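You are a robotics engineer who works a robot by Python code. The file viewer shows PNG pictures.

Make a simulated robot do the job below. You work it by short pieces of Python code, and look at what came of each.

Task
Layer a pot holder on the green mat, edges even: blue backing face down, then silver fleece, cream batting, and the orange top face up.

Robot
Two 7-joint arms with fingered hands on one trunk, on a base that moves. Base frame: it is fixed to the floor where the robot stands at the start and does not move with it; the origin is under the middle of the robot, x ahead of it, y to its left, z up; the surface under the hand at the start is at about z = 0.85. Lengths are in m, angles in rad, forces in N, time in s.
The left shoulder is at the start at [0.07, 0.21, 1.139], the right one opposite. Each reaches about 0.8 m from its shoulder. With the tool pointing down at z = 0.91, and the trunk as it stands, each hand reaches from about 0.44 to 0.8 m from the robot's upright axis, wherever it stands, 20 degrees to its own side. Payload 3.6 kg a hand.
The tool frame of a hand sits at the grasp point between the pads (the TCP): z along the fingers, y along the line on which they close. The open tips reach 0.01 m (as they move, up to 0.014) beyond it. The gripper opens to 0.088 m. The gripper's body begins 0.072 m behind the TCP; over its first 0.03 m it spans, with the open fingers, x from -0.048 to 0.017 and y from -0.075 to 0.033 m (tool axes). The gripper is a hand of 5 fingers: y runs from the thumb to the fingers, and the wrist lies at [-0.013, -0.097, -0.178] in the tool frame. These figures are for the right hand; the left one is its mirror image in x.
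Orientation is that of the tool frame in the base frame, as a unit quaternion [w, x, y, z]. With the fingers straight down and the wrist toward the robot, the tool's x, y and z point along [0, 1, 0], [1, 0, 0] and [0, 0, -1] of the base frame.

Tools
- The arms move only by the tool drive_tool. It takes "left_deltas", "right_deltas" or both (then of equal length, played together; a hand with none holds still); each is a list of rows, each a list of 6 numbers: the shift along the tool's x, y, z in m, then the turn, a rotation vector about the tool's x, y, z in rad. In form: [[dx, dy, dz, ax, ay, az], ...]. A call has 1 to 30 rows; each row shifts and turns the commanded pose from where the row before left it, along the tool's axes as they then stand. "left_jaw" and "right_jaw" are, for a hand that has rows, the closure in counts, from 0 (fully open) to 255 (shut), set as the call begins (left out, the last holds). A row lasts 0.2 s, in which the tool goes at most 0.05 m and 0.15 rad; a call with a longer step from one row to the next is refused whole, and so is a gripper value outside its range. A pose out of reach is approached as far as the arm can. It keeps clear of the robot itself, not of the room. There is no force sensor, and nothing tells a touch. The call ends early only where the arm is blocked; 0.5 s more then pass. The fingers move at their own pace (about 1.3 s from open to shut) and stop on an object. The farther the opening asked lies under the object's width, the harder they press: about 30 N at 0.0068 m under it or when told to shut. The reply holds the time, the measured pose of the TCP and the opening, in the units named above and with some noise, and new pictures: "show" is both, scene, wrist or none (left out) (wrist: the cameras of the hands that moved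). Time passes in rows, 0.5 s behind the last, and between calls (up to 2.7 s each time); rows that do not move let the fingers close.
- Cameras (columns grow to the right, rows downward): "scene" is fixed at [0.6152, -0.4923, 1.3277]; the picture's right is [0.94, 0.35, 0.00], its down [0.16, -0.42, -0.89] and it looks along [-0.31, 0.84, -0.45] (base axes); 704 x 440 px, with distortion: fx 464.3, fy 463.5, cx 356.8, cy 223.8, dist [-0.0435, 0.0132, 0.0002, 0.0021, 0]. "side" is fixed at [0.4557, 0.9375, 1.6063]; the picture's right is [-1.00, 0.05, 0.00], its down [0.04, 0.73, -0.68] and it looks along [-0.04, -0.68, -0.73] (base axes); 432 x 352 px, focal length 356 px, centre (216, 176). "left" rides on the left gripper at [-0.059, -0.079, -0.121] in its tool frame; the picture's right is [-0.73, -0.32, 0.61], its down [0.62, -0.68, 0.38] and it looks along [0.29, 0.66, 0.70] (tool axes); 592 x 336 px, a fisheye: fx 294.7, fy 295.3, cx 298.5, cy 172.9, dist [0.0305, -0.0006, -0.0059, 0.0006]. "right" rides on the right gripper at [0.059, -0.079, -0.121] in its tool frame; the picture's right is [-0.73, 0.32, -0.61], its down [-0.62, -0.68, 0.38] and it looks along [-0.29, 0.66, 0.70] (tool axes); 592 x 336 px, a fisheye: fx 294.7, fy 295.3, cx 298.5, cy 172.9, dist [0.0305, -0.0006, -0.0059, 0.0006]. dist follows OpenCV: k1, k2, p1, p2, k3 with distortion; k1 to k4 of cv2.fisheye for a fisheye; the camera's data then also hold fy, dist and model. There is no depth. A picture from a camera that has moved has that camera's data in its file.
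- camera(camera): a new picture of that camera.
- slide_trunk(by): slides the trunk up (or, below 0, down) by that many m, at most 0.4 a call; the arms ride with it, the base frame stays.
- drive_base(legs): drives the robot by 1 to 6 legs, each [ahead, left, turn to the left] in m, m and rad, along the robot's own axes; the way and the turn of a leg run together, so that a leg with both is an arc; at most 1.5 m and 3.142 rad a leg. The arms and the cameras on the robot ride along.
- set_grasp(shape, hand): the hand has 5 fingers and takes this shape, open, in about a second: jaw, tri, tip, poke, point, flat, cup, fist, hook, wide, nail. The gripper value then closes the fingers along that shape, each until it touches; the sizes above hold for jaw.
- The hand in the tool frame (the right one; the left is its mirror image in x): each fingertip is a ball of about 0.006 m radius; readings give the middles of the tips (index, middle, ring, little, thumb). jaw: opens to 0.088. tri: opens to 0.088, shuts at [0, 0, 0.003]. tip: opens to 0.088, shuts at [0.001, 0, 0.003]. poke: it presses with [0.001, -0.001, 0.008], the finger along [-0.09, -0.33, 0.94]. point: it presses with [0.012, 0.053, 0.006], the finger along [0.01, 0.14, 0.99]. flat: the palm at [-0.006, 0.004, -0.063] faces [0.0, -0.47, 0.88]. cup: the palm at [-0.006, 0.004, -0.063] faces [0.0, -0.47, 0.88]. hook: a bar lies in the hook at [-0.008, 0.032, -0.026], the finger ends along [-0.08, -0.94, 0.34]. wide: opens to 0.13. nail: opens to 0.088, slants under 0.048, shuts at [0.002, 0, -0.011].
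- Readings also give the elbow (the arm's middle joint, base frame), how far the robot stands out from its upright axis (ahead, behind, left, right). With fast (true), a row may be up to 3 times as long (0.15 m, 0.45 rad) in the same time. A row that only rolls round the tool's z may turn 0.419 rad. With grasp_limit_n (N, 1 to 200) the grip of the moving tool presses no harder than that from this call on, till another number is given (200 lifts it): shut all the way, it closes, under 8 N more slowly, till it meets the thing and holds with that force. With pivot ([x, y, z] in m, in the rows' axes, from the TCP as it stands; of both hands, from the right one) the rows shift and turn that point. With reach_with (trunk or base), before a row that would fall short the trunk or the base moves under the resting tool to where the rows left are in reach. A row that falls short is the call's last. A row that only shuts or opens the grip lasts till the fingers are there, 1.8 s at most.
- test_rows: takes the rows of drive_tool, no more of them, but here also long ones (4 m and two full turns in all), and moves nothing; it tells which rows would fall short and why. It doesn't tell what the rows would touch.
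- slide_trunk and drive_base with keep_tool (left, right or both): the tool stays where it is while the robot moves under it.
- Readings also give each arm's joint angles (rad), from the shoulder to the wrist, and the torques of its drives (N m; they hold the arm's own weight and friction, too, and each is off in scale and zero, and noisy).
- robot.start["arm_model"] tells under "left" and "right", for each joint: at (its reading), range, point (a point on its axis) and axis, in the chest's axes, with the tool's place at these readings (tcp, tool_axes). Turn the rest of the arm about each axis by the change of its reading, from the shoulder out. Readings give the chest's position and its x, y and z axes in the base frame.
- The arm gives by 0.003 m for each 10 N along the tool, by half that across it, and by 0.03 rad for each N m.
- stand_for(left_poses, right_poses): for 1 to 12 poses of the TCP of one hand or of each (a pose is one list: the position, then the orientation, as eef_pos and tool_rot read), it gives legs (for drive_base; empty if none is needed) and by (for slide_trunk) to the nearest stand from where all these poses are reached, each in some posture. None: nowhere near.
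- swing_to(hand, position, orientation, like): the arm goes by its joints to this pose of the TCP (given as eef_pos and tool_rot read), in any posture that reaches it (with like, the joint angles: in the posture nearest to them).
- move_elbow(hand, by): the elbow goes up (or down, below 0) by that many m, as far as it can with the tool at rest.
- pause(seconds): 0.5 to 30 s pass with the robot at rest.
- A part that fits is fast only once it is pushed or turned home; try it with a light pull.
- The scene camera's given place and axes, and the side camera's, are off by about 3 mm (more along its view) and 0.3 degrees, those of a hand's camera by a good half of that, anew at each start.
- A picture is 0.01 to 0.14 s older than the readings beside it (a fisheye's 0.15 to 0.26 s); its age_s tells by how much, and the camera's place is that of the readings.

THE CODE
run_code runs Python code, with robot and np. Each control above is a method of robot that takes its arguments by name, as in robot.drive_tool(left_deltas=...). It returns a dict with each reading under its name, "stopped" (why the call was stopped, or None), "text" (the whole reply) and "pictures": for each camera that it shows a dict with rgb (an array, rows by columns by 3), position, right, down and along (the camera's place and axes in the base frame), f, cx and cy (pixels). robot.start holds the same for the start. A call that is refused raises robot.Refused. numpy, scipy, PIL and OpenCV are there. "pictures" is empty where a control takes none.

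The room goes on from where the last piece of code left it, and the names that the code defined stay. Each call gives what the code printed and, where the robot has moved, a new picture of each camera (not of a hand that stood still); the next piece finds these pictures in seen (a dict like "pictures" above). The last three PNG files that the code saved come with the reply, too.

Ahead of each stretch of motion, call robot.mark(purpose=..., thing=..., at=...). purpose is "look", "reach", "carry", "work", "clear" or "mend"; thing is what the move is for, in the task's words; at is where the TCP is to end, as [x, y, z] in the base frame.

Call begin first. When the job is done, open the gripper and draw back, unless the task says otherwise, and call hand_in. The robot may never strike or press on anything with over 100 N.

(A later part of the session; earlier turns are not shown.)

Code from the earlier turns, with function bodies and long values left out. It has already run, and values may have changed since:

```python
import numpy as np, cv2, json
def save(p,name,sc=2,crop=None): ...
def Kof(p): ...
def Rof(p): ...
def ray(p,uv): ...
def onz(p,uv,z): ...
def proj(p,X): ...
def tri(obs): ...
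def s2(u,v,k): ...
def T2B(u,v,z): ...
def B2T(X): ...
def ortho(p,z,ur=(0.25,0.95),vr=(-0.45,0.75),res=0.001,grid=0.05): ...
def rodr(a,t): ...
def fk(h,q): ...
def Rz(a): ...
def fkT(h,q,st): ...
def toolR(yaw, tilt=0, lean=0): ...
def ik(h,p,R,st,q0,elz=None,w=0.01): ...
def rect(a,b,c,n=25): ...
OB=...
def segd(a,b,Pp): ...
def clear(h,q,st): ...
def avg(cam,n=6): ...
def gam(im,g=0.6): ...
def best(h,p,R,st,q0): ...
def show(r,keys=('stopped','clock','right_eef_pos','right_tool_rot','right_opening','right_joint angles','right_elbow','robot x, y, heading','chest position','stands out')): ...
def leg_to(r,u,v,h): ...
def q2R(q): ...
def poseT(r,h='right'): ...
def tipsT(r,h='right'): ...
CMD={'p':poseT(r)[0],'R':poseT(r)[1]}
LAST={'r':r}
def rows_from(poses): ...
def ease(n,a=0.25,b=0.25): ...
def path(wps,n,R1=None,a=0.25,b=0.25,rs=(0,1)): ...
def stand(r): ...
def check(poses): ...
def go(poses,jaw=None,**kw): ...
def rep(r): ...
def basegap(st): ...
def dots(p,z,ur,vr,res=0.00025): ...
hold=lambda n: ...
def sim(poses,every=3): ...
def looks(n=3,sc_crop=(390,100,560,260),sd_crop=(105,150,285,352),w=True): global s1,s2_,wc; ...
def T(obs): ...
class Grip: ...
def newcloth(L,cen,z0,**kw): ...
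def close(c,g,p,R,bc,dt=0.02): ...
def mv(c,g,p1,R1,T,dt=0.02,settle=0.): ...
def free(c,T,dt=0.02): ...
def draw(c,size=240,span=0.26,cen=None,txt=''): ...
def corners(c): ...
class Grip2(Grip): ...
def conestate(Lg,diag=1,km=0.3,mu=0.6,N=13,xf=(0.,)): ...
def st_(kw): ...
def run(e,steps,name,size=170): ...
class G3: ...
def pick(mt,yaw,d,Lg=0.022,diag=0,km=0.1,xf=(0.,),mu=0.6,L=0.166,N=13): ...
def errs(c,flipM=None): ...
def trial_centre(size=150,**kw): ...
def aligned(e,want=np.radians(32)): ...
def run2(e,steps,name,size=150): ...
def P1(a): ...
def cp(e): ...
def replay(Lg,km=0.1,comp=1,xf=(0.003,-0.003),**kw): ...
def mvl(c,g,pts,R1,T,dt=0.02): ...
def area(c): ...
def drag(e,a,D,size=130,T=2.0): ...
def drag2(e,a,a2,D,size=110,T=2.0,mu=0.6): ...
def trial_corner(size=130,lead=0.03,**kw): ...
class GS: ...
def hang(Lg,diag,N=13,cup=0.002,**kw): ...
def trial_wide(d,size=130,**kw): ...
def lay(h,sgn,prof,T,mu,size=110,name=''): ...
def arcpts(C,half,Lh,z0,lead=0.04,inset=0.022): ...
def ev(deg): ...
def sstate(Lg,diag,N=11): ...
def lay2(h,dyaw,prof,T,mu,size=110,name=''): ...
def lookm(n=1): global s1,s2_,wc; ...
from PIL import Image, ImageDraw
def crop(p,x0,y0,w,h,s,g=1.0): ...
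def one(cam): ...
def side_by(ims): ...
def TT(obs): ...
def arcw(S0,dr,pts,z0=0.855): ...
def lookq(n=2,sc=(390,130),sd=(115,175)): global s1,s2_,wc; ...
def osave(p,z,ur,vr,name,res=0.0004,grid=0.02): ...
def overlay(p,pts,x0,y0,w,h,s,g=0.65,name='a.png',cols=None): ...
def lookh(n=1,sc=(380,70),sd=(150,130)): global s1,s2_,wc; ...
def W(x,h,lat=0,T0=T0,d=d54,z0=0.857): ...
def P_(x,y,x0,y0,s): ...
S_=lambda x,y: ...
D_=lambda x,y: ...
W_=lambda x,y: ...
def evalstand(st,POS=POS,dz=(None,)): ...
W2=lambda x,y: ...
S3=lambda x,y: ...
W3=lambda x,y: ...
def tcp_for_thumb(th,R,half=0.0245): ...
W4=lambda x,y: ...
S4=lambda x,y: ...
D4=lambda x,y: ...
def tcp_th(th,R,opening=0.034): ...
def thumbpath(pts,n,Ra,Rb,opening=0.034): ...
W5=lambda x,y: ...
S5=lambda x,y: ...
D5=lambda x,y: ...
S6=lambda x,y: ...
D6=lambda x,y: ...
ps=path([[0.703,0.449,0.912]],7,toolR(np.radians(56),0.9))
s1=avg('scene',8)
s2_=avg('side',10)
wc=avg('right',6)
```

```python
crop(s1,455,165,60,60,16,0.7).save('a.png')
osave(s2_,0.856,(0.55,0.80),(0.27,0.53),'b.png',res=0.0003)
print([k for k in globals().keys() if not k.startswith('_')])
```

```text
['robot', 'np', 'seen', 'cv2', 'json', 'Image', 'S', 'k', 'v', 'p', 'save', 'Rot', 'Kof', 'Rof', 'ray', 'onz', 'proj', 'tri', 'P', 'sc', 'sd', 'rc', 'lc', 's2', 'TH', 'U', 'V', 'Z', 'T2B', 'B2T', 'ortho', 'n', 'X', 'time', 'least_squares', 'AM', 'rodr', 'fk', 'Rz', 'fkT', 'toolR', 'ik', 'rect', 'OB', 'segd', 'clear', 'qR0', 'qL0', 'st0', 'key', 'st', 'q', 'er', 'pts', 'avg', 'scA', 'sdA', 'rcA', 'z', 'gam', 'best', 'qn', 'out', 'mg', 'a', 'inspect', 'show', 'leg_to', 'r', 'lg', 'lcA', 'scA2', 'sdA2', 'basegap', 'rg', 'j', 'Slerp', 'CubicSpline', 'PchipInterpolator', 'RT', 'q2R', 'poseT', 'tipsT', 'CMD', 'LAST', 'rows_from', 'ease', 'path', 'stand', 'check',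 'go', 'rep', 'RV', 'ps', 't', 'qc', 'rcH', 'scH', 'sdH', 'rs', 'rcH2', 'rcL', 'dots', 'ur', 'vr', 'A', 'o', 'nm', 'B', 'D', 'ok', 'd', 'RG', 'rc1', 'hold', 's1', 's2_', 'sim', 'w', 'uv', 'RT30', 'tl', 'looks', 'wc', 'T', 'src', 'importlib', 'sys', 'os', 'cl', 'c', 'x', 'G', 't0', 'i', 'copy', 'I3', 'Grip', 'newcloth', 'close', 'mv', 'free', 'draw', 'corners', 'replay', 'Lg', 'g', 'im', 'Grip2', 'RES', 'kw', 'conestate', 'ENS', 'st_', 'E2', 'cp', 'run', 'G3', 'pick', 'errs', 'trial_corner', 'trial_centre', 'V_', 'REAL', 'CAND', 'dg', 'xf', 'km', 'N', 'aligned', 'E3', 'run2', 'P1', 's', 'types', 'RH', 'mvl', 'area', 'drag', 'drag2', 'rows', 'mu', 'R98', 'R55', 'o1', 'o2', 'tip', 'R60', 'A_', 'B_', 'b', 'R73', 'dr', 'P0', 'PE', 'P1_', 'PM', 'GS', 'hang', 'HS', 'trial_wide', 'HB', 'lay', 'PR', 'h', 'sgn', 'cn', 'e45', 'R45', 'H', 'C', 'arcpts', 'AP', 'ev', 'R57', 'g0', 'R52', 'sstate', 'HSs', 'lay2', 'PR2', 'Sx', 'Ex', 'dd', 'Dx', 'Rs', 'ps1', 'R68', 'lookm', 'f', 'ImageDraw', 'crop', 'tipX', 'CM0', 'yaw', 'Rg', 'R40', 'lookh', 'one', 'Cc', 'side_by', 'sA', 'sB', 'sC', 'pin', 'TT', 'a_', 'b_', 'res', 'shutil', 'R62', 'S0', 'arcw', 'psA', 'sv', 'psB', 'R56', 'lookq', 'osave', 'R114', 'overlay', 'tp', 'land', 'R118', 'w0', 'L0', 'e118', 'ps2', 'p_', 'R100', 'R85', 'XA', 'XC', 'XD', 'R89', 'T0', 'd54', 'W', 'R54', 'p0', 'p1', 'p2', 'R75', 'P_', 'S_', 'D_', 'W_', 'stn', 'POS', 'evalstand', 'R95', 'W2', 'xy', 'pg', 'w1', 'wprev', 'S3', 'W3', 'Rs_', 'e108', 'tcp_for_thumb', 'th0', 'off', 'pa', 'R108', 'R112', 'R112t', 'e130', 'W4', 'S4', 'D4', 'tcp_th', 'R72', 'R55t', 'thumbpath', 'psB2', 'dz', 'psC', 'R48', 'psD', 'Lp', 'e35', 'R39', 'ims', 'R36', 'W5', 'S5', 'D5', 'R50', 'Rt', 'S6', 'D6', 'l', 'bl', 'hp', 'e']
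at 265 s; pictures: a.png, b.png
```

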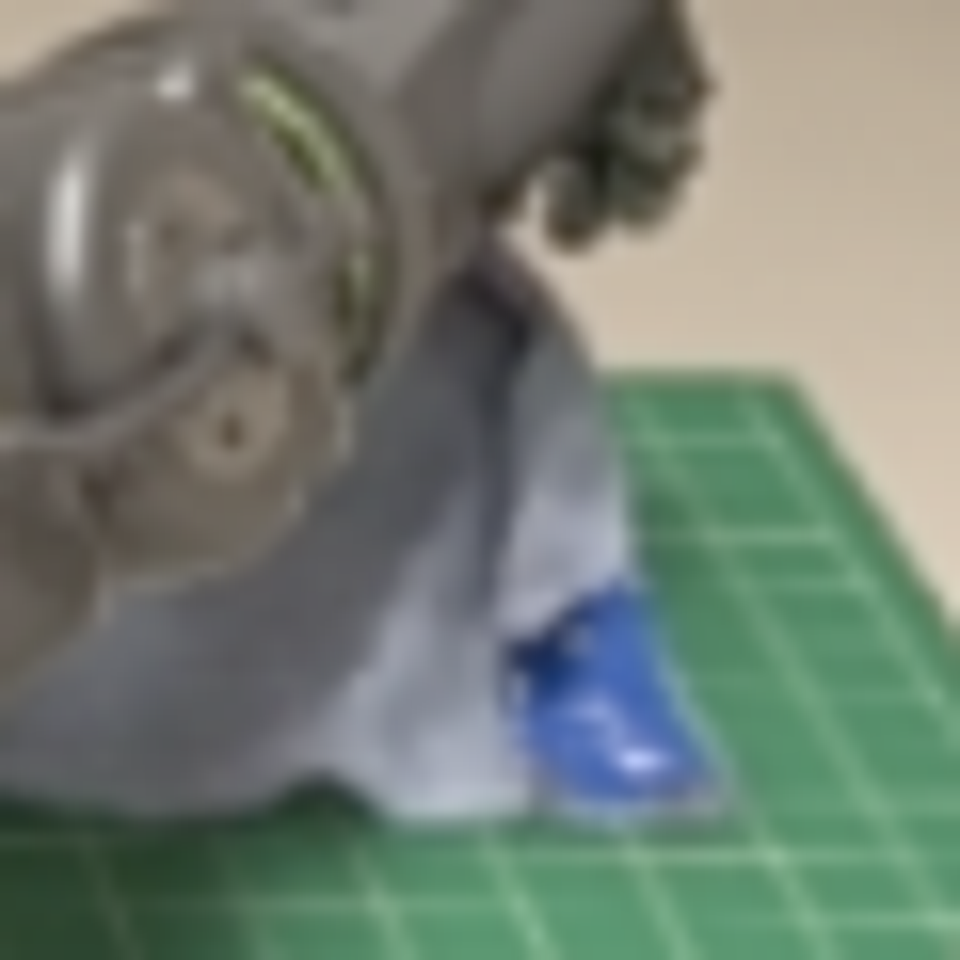

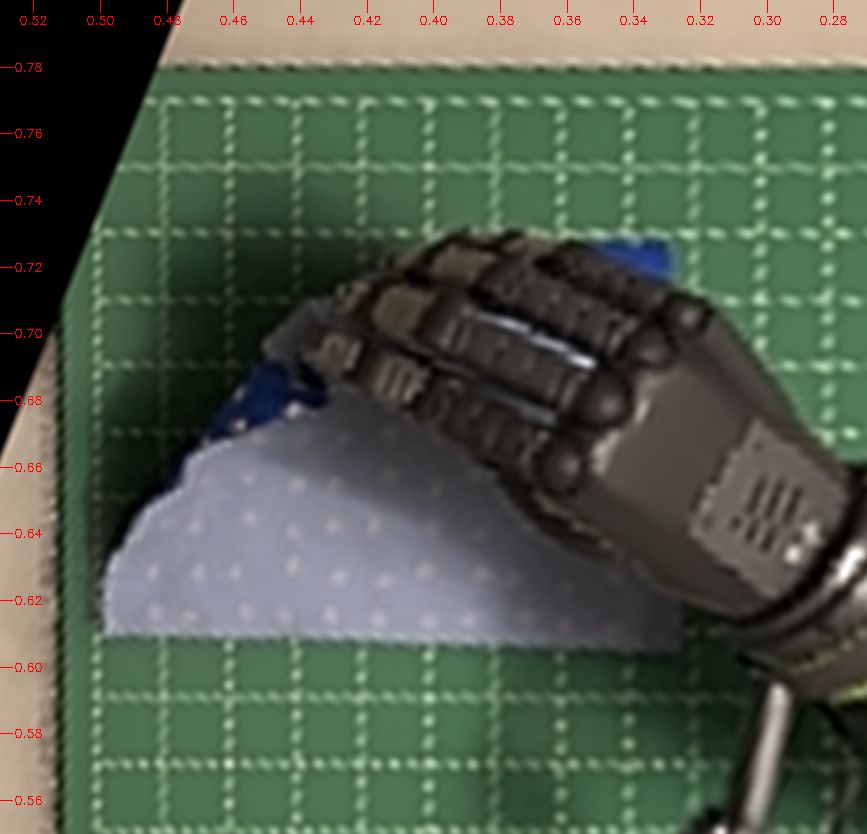

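```python
# wrist edge points (crop 60,0,x3) and side edge polyline (crop 160,295,x18 / 135,260,x10)
we=[(15,562),(70,592),(130,603),(220,598),(320,598),(400,588),(470,590),(550,603),(635,622)]
se=[P_(925,668,135,260,10),P_(880,692,135,260,10),P_(830,700,135,260,10)]+[P_(x,y,160,295,18) for x,y in [(940,605),(860,590),(780,535),(710,545),(650,490),(590,410),(530,350),(470,260),(400,320),(380,365),(410,400),(400,450),(360,468),(225,405),(195,345)]]
se=np.array(se); L=np.r_[0,np.cumsum(np.linalg.norm(np.diff(se,axis=0),axis=1))]
ss=np.linspace(0,L[-1],300); SE=np.stack([np.interp(ss,L,se[:,i]) for i in range(2)],1)
prev=None;tot=0
for w in we:
    res=[tri([(s2_,tuple(q)),(wc,P_(*w,60,0,3))]) for q in SE[:215]]
    e=np.array([r_[1][0] for r_ in res]); i=e.argmin(); X=B2T(res[i][0])
    if prev is not None: tot+=np.linalg.norm(X-prev)
    prev=X; print(w,i,X.round(3),e[i],round(tot,3))
cam=B2T(s2_['position'])
for q in [(400,450),(360,468),(225,405),(520,490),(640,515)]:
    print(q,[B2T(onz(s2_,[P_(*q,160,295,18)],z)[0]).round(3).tolist() for z in (0.86,0.88,0.90)])
```

```text
(15, 562) 4 [0.613 0.5   0.859] 0.0001 0
(70, 592) 25 [0.624 0.5   0.858] 0.0001 0.011
(130, 603) 44 [0.634 0.498 0.862] 0.0 0.022
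(220, 598) 68 [0.646 0.494 0.873] 0.0001 0.038
(320, 598) 98 [0.658 0.487 0.884] 0.0001 0.056
(400, 588) 122 [0.668 0.484 0.893] 0.0 0.07
(470, 590) 147 [0.674 0.475 0.901] 0.0001 0.084
(550, 603) 175 [0.68  0.464 0.909] 0.0 0.098
(635, 622) 213 [0.692 0.459 0.915] 0.0013 0.113
(400, 450) [[0.693, 0.452, 0.86], [0.694, 0.46, 0.88], [0.695, 0.468, 0.9]]
(360, 468) [[0.698, 0.452, 0.86], [0.699, 0.46, 0.88], [0.7, 0.468, 0.9]]
(225, 405) [[0.71, 0.44, 0.86], [0.711, 0.448, 0.88], [0.711, 0.456, 0.9]]
(520, 490) [[0.682, 0.462, 0.86], [0.683, 0.469, 0.88], [0.684, 0.477, 0.9]]
(640, 515) [[0.67, 0.47, 0.86], [0.671, 0.477, 0.88], [0.673, 0.484, 0.9]]
at 265 s; pictures: none, as the robot has not moved
```

```python
print(OB)
ps=path([[0.690,0.444,0.906],[0.672,0.438,0.898]],7,toolR(np.radians(56),0.7))
check(ps); sim(ps,2)
for p,R in ps[::3]: print((p+R@np.array([0.059,-0.079,-0.121])).round(3))
```

```text
{'gift': array([[ 0.697 , -0.222 ,  0.85  ],
       [ 0.7008, -0.222 ,  0.8568],
       [ 0.7046, -0.222 ,  0.8636],
       ...,
       [ 0.8384,  0.195 ,  1.1014],
       [ 0.8422,  0.195 ,  1.1082],
       [ 0.846 ,  0.195 ,  1.115 ]], shape=(1600, 3)), 'st2': array([[0.325 , 0.25  , 0.85  ],
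       [0.3288, 0.25  , 0.8569],
       [0.3326, 0.25  , 0.8637],
       ...,
       [0.3878, 0.33  , 1.07  ],
       [0.3789, 0.33  , 1.07  ],
       [0.37  , 0.33  , 1.07  ]], shape=(1700, 3))}
max step 0.0068 0.038
every row is in reach
right fingertips at the last pose, as now bent (base frame): [[0.491, 0.635, 0.898], [0.505, 0.631, 0.897], [0.518, 0.622, 0.897], [0.528, 0.613, 0.907], [0.495, 0.627, 0.892]]
[0.7  0.45 0.91] e0.000 m1.07 g0.10 s0.06
[0.68 0.44 0.9 ] e0.000 m1.07 g0.11 s0.05
[0.67 0.44 0.9 ] e0.000 m1.01 g0.12 s0.04
[0.67 0.44 0.9 ] e0.000 m1.01 g0.12 s0.04
[0.572 0.362 0.926]
[0.557 0.358 0.934]
[0.546 0.356 0.94 ]
at 265 s; pictures: scene, side
```

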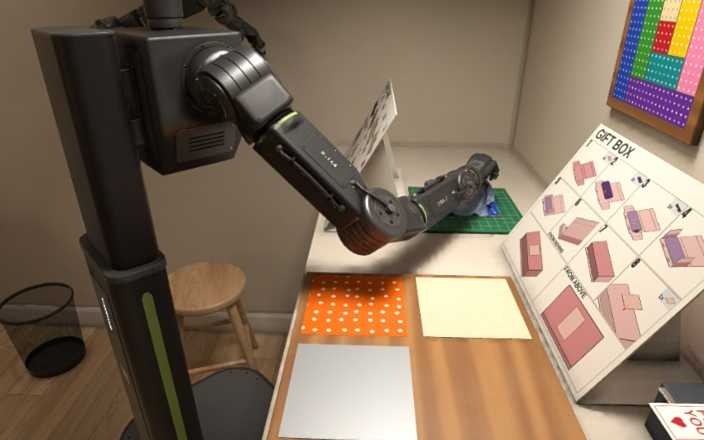

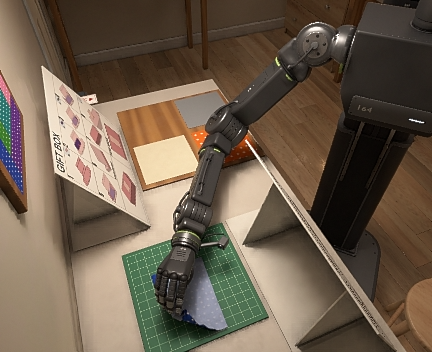

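```python
robot.mark(purpose='mend',thing='blue backing',at=T2B(0.672,0.438,0.898).round(3).tolist())
r=go(ps)
s1=avg('scene',5); s2_=avg('side',6); wc=avg('right',3)
crop(s1,425,150,100,90,10,0.75).save('a.png')
crop(s2_,140,260,100,85,10,0.7).save('b.png')
crop(wc,60,0,400,336,3,0.6).save('c.png')
```

```text
t 267.3 stopped None pT [0.6704 0.4371 0.8995] err [-0.0016 -0.0009  0.0015] rot err [-0.     0.001  0.   ] open 0.0
   q [ 0.379  0.733 -0.473  1.548  0.354 -0.286  0.466] tq [11.9, 5.96, 5.22, 2.37, -0.01, 0.51, 0.06] elbow [0.426 0.023 0.986] chest z 1.1958 {'gift': 0.127, 'st2': 0.034}
    ["right joints allow a turn about the tool's z of: [1.222, -0.349]"]
at 268 s; pictures: scene, right, side, a.png, b.png, c.png
```

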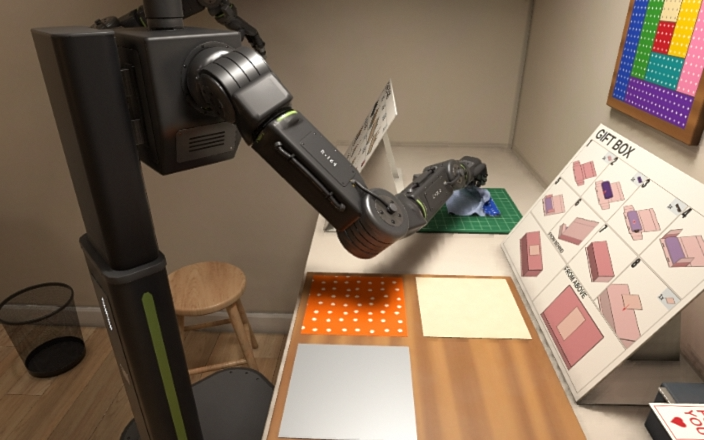

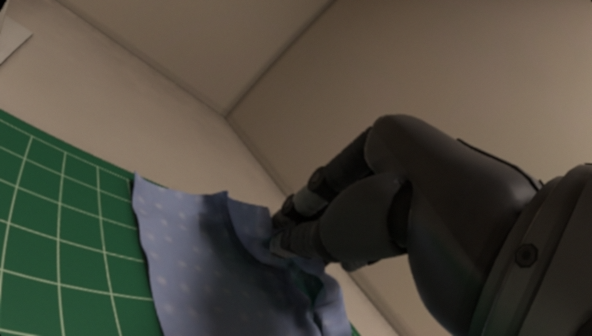

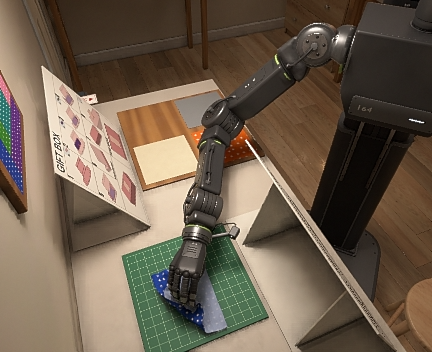

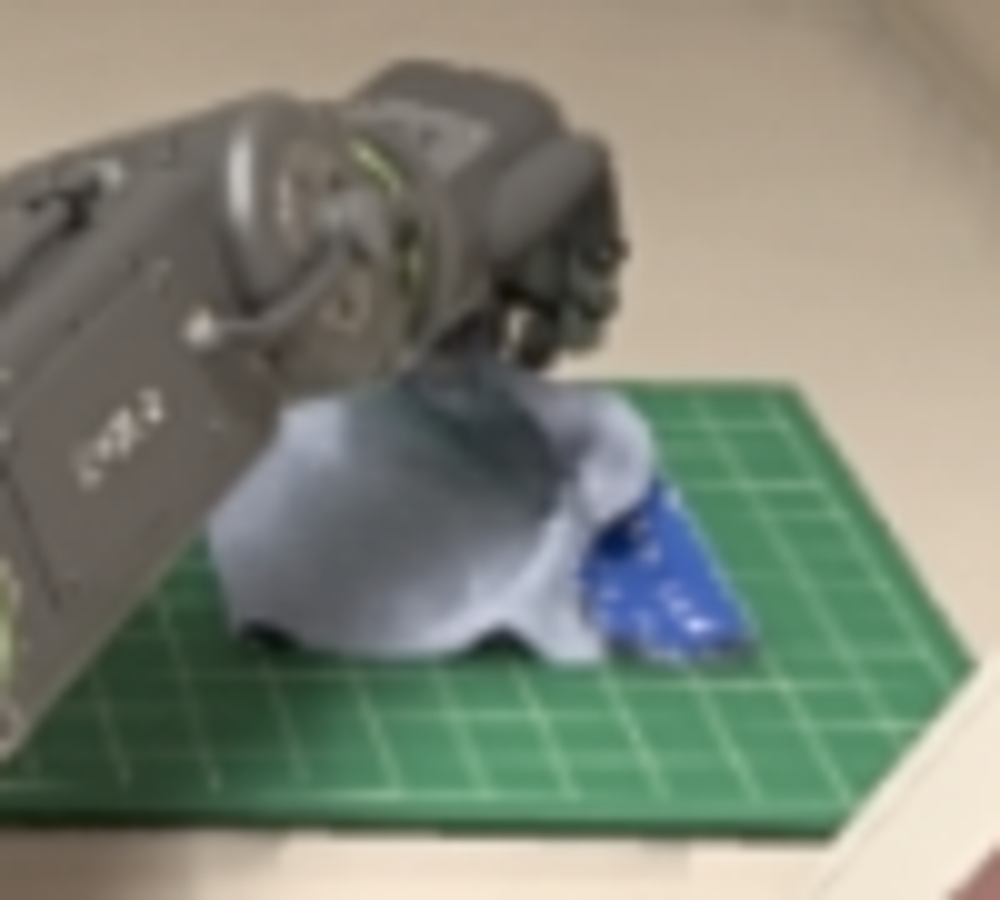

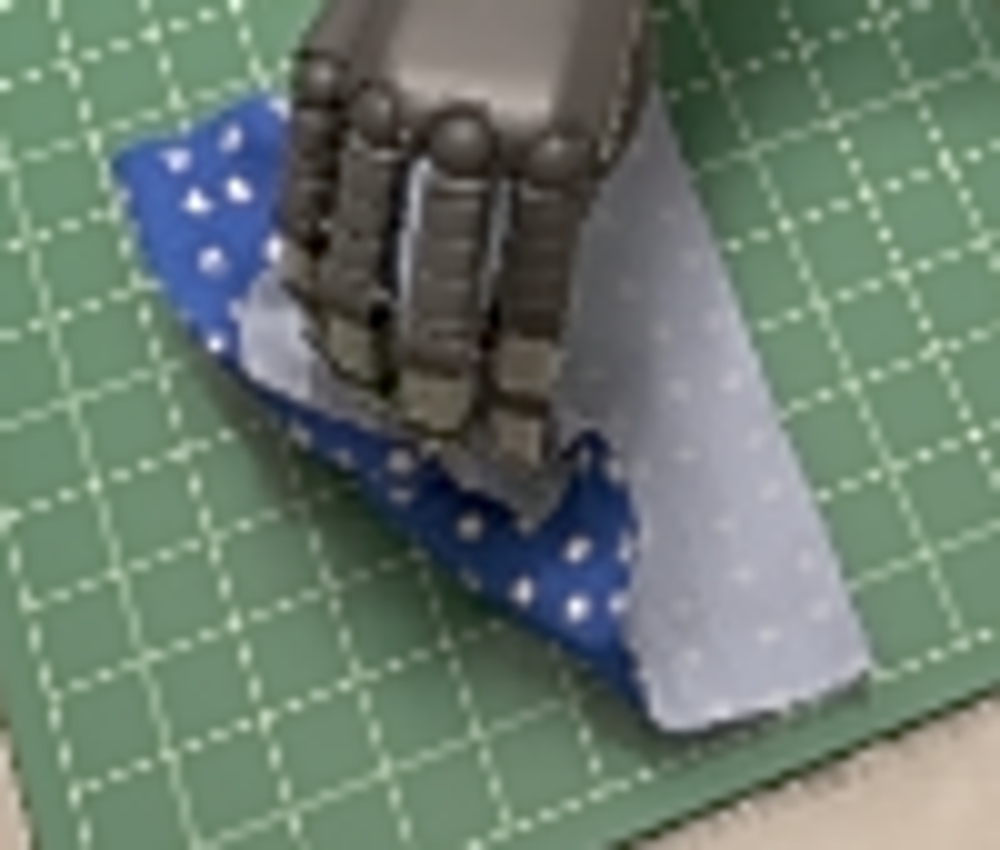

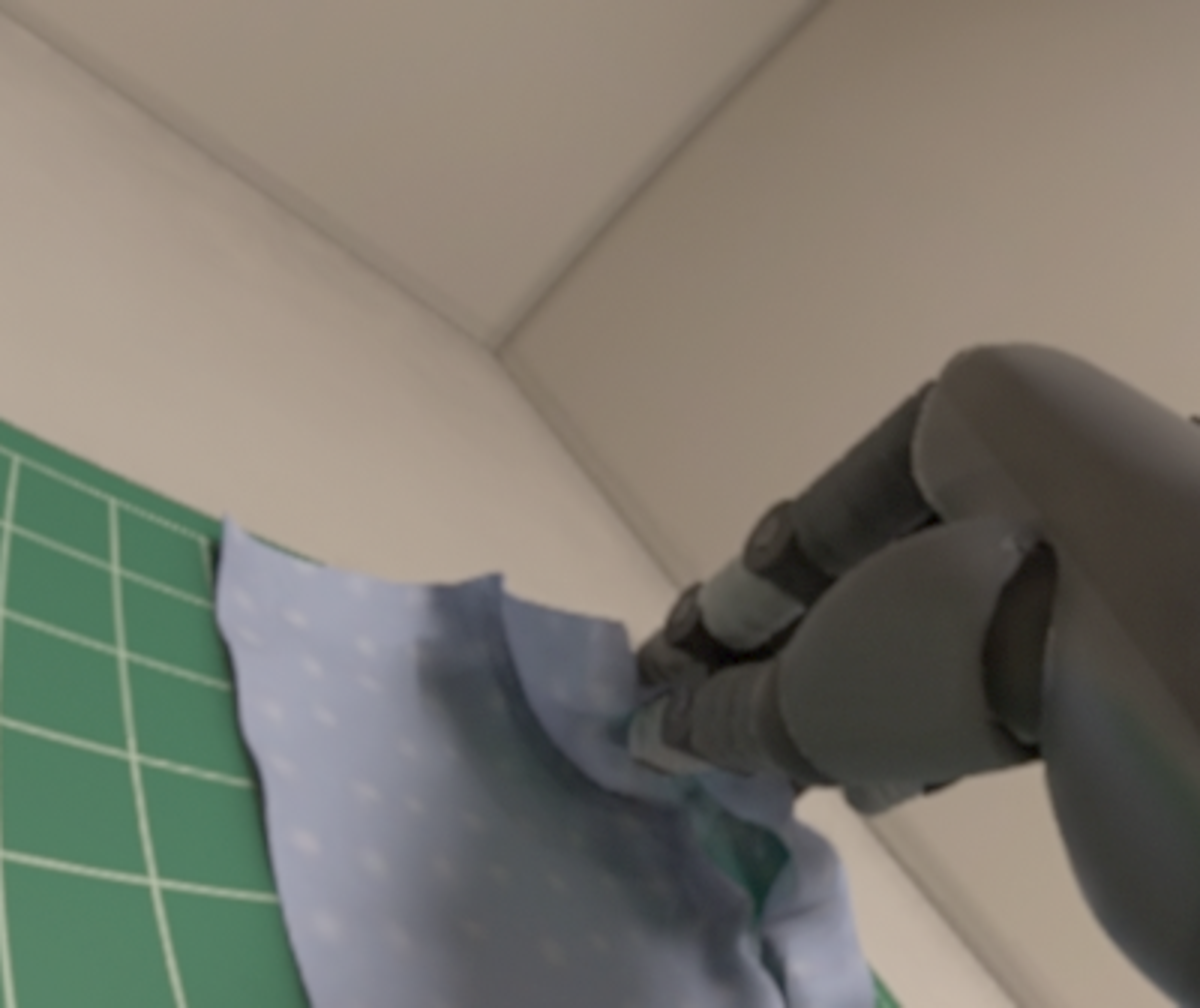

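```python
s2_=avg('side',12)
crop(s2_,160,285,60,55,18,0.55).save('b.png')
osave(s2_,0.856,(0.55,0.80),(0.27,0.53),'a.png',res=0.0003)
crop(wc,120,160,220,176,5,0.5).save('c.png')
for a,b in [((865,680),(226,518)),((655,730),(430,588)),((630,620),(500,575)),((640,520),(500,575)),((640,520),(622,622)),((590,430),(622,622))]:
    print(a,b,T([(s2_,P_(*a,140,260,10)),(wc,P_(*b,60,0,3))]))
print(tipsT(LAST['r']))
```

```text
(865, 680) (226, 518) (array([0.614, 0.501, 0.859]), [0.0006, 0.0006])
(655, 730) (430, 588) (array([0.66 , 0.496, 0.866]), [0.0021, 0.0021])
(630, 620) (500, 575) (array([0.658, 0.479, 0.884]), [0.002, 0.002])
(640, 520) (500, 575) (array([0.648, 0.465, 0.89 ]), [0.0003, 0.0003])
(640, 520) (622, 622) (array([0.656, 0.458, 0.896]), [0.0112, 0.0112])
(590, 430) (622, 622) (array([0.654, 0.446, 0.9  ]), [0.0026, 0.0026])
[[0.6692 0.4442 0.8984]
 [0.6805 0.4365 0.8966]
 [0.6898 0.4233 0.8974]
 [0.6969 0.4121 0.9072]
 [0.6704 0.4353 0.8927]]
at 268 s; pictures: b.png, a.png, c.png
```

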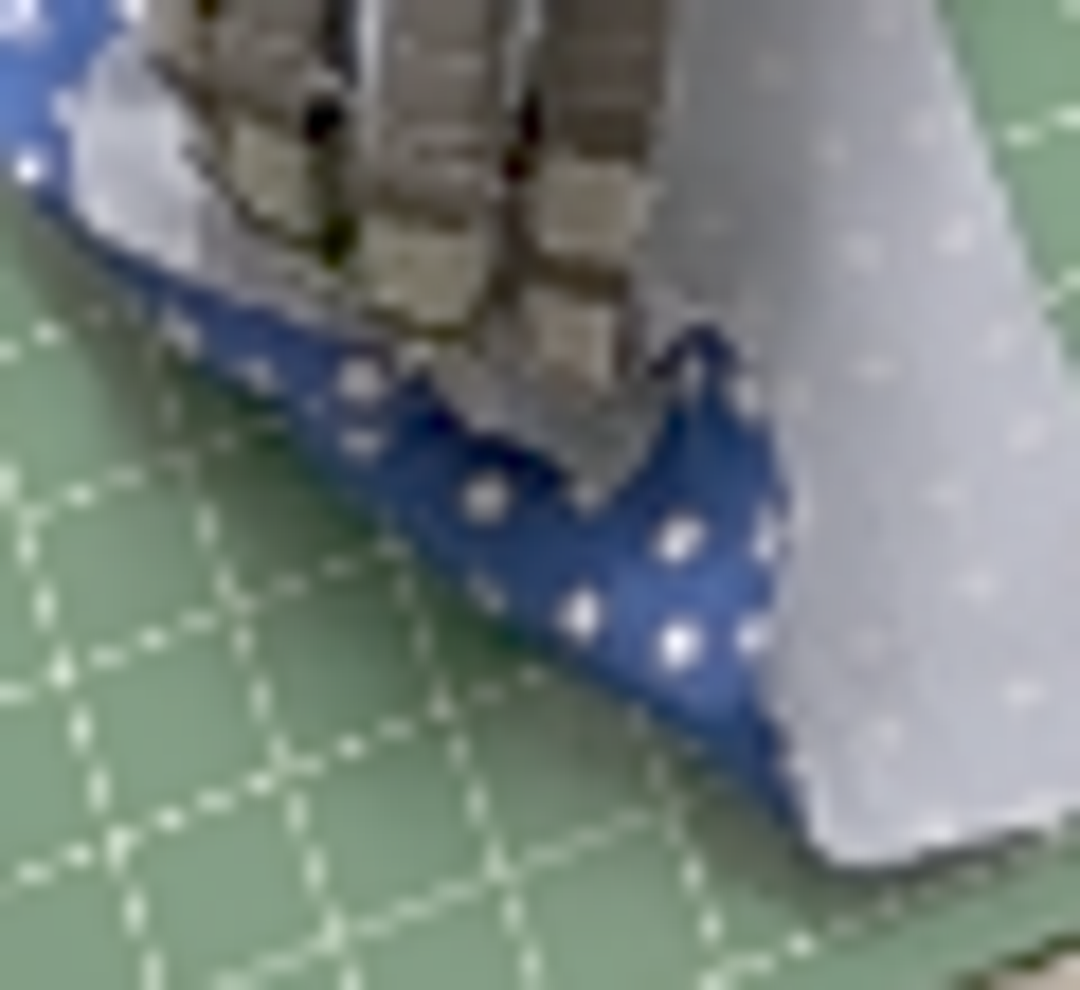

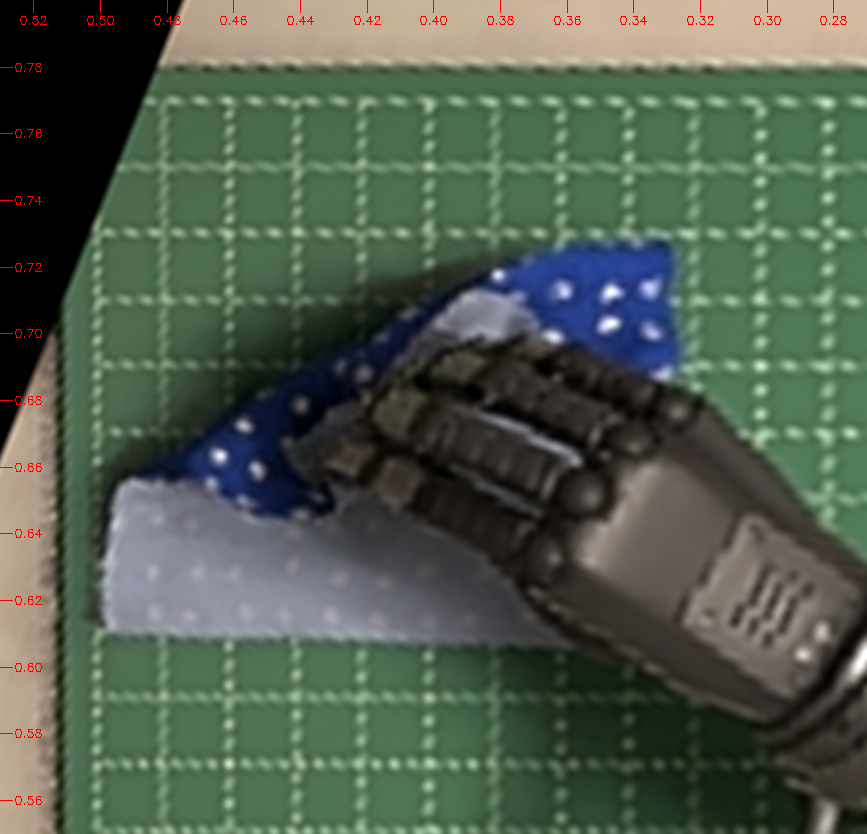

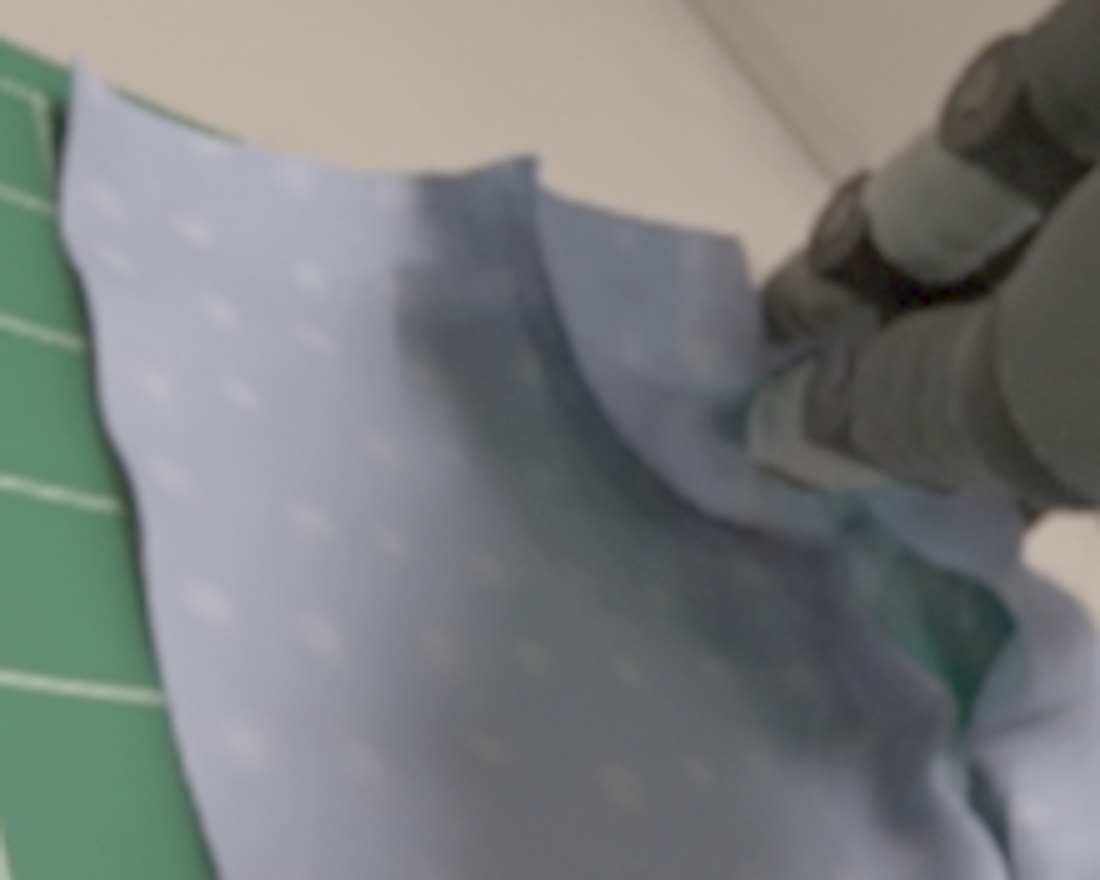

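```python
R0=CMD['R'].copy(); p0=CMD['p'].copy()
th_keep=p0+R0@np.array([0,-0.0072,0.003])
pe=p0+R0@np.array([0,0.018,0])
robot.mark(purpose='mend',thing='blue backing',at=T2B(*pe).round(3).tolist())
ps=path([pe],3,R0,a=0.1,b=0.1)+[(pe,R0)]
r=go(ps,jaw=150)
print(tipsT(r))
s1=avg('scene',6); s2_=avg('side',8); wc=avg('right',4)
crop(s1,425,150,100,90,10,0.75).save('a.png')
crop(s2_,140,260,100,85,10,0.7).save('b.png')
crop(wc,120,130,260,206,4,0.55).save('c.png')
```

```text
t 269.2 stopped None pT [0.6785 0.4496 0.9113] err [-0.0012  0.0002  0.0017] rot err [0.004 0.    0.002] open 0.0356
   q [ 0.447  0.726 -0.511  1.515  0.382 -0.302  0.457] tq [13.15, 5.05, 5.94, 2.67, -0.09, 0.45, 0.1] elbow [0.433 0.031 0.992] chest z 1.1958 {'gift': 0.131, 'st2': 0.048}
    ["right joints allow a turn about the tool's z of: [1.396, -0.349]"]
[[0.6863 0.4706 0.9253]
 [0.6972 0.4612 0.9243]
 [0.7073 0.4525 0.9264]
 [0.7156 0.4407 0.9352]
 [0.6685 0.4347 0.8929]]
at 269 s; pictures: scene, right, side, a.png, b.png, c.png
```

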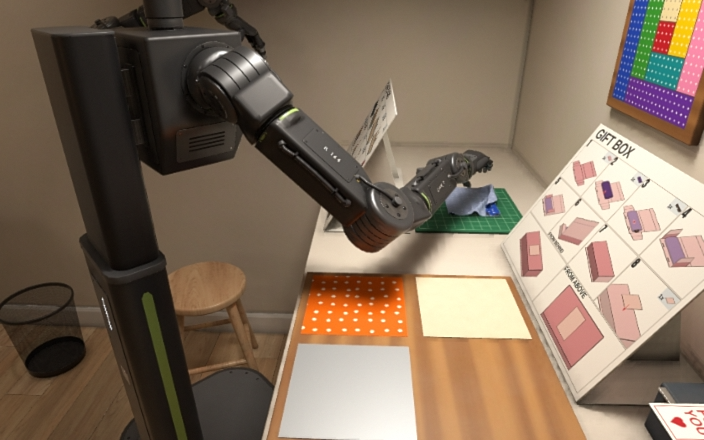

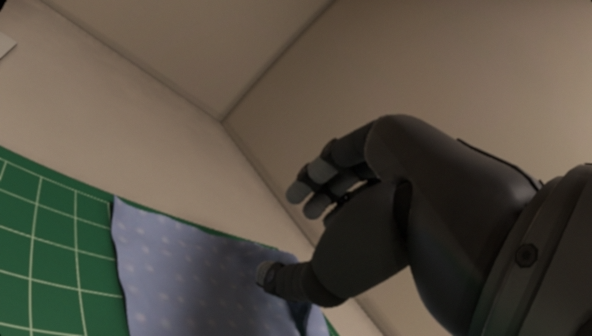

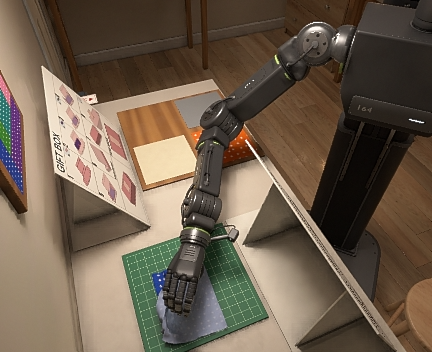

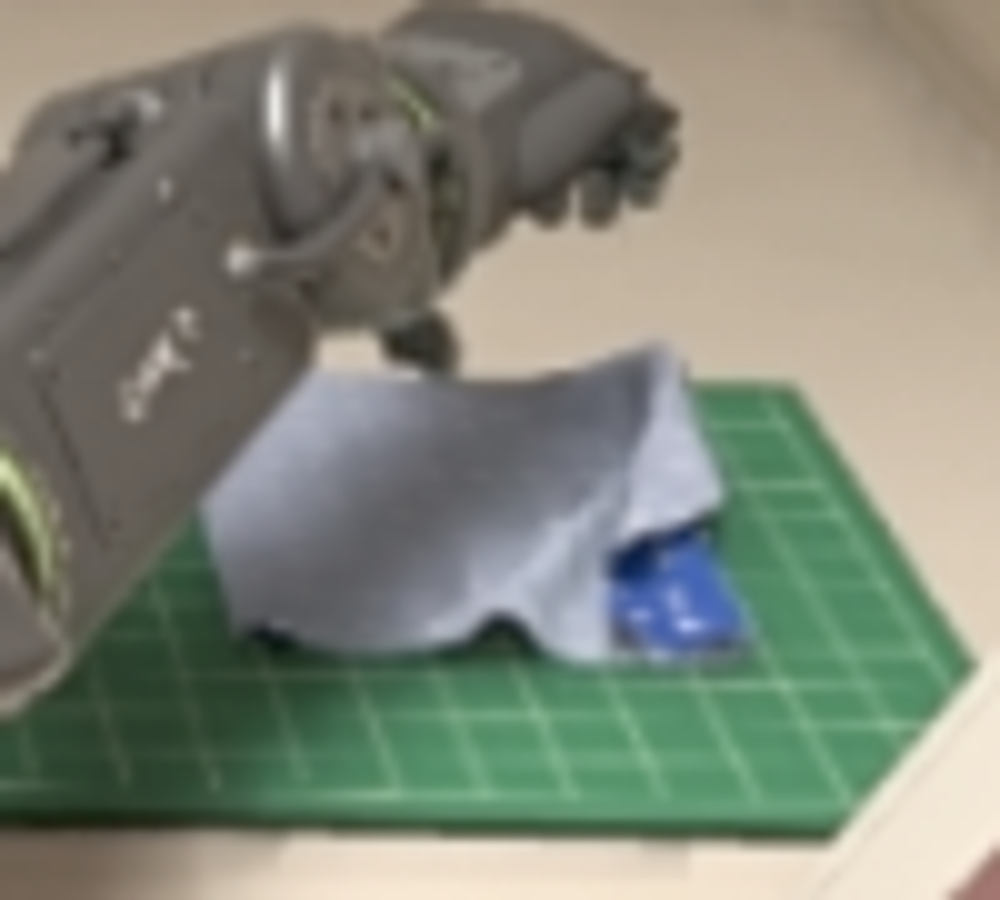

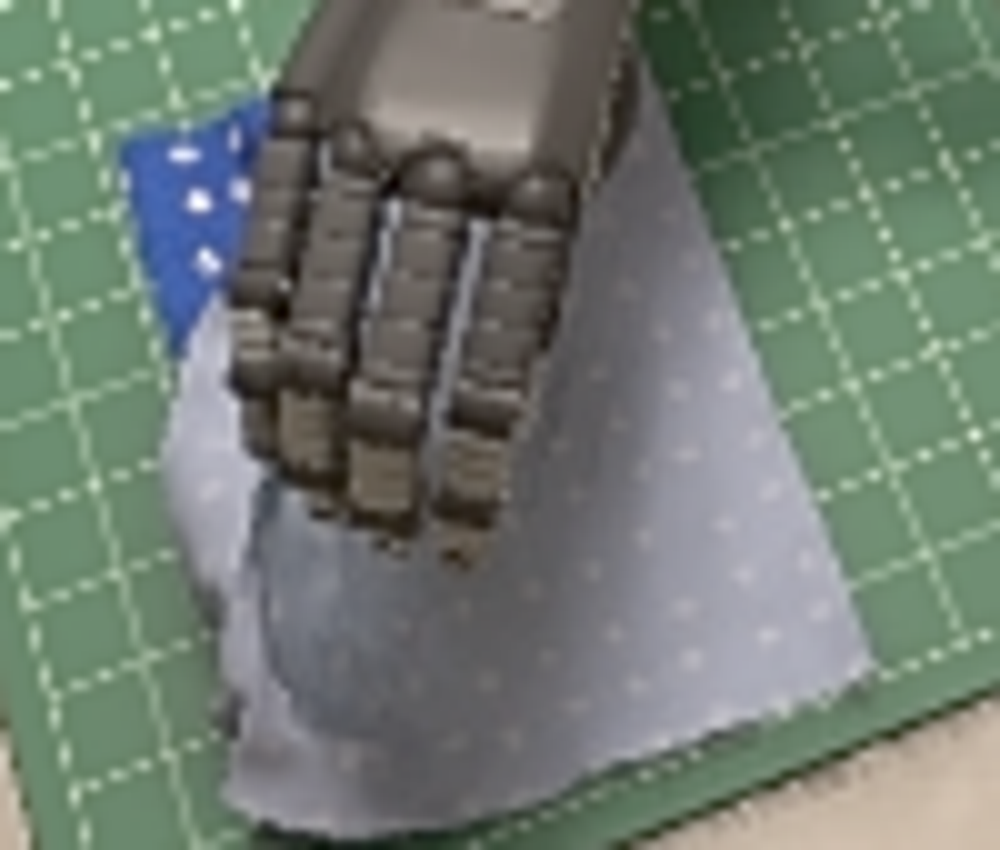

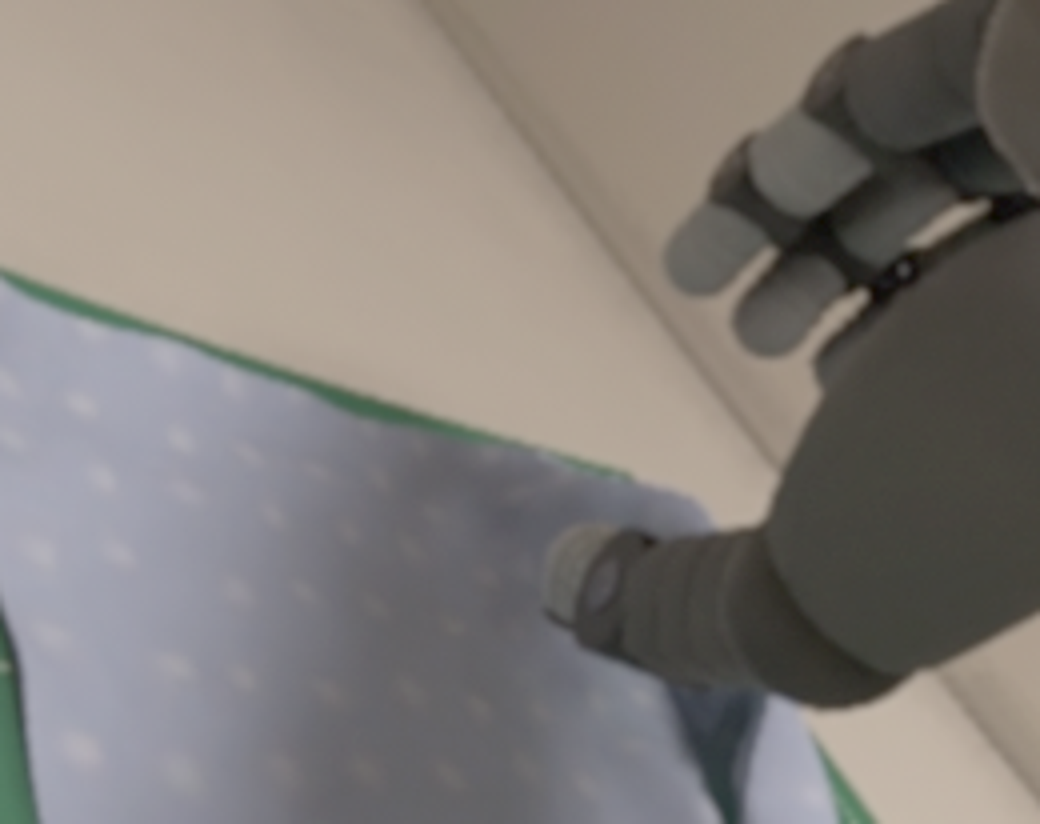

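```python
s2_=avg('side',12); s1=avg('scene',10)
osave(s2_,0.856,(0.57,0.80),(0.29,0.53),'b.png',res=0.00025)
crop(s1,465,170,50,55,18,0.7).save('a.png')
crop(s2_,145,295,60,57,18,0.6).save('c.png')
for a,b in [((225,795),(660,345)),((260,820),(660,345)),((230,720),(685,375)),((165,440),(722,495)),((120,150),(750,640))]:
    print(a,b,T([(s2_,P_(*a,140,260,10)),(s1,P_(*b,425,150,10))]))
```

```text
(225, 795) (660, 345) (array([0.74 , 0.481, 0.877]), [0.0014, 0.0014])
(260, 820) (660, 345) (array([0.738, 0.486, 0.875]), [0.0019, 0.0019])
(230, 720) (685, 375) (array([0.739, 0.466, 0.875]), [0.0027, 0.0027])
(165, 440) (722, 495) (array([0.736, 0.403, 0.868]), [0.002, 0.002])
(120, 150) (750, 640) (array([0.727, 0.331, 0.862]), [0.0014, 0.0014])
at 269 s; pictures: b.png, a.png, c.png
```

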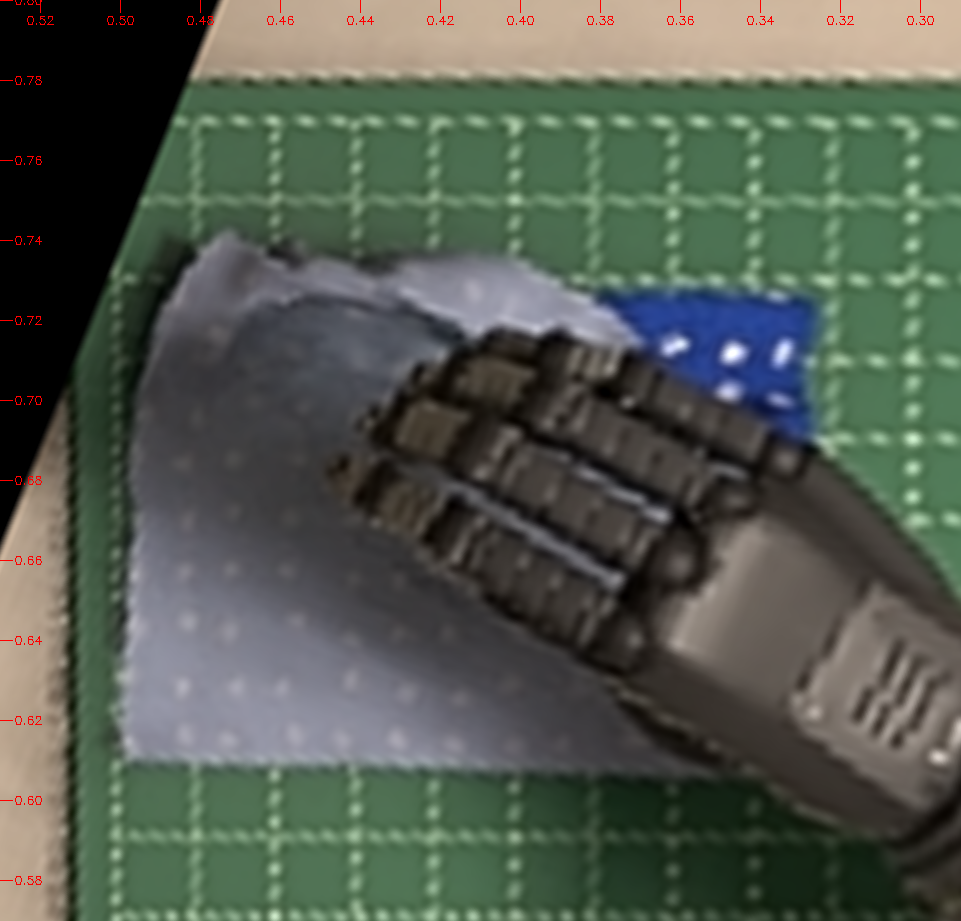

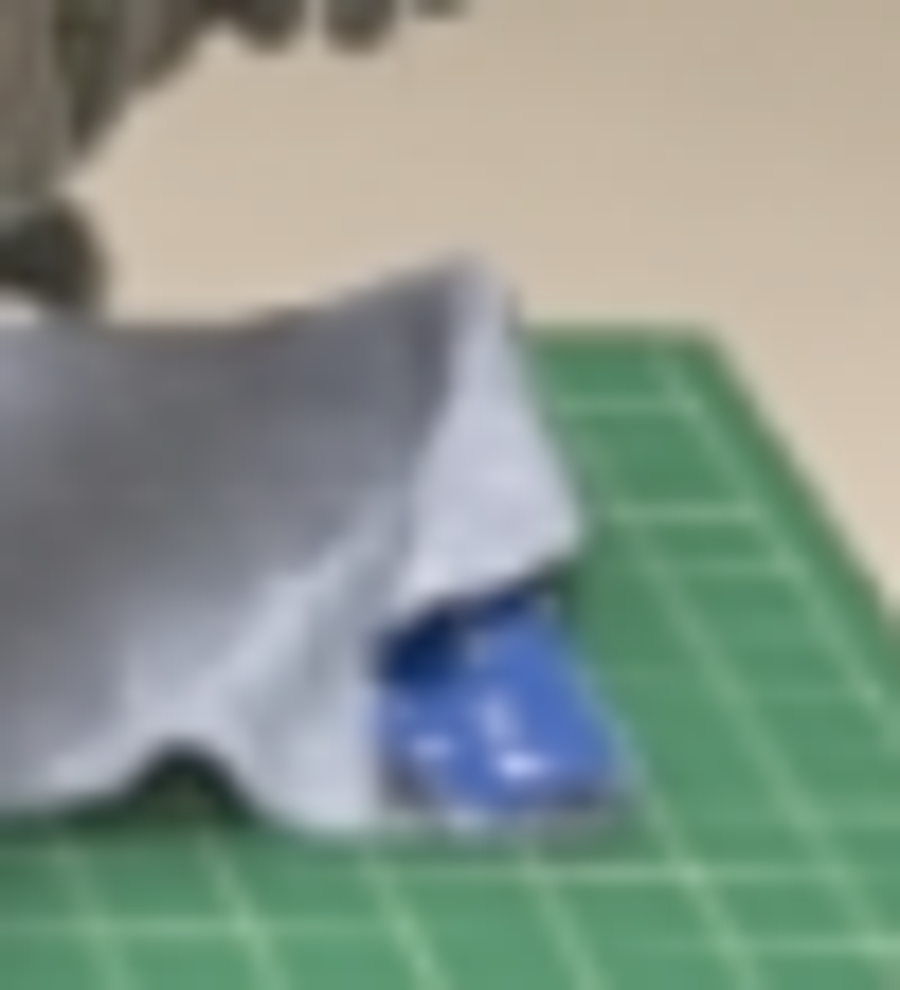

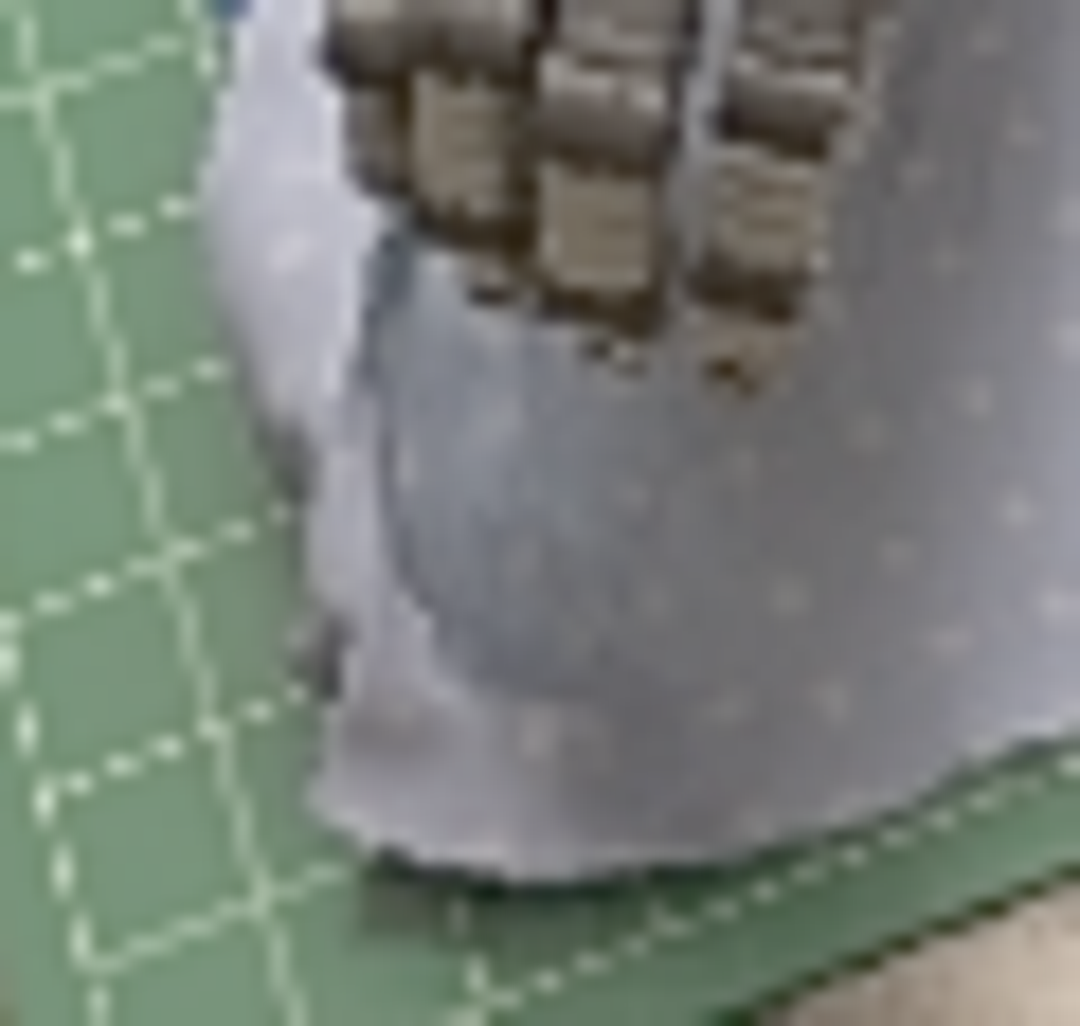

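```python
s2_=avg('side',40)
im=np.array(s2_['rgb']).astype(float)
sub=im[325:352,155:195]
def up(a,s,interp=cv2.INTER_CUBIC): return cv2.resize(a,None,fx=s,fy=s,interpolation=interp)
g=(np.clip(sub/255,0,1)**0.45*255)
Image.fromarray(np.clip(up(g,26,cv2.INTER_NEAREST),0,255).astype(np.uint8)).save('a.png')
chrom=sub/ (sub.sum(2,keepdims=True)+1e-6)
ch=np.clip((chrom-0.333)*5+0.5,0,1)*255
Image.fromarray(np.clip(up(ch,26,cv2.INTER_NEAREST),0,255).astype(np.uint8)).save('b.png')
```

```text
at 269 s; pictures: a.png, b.png
```

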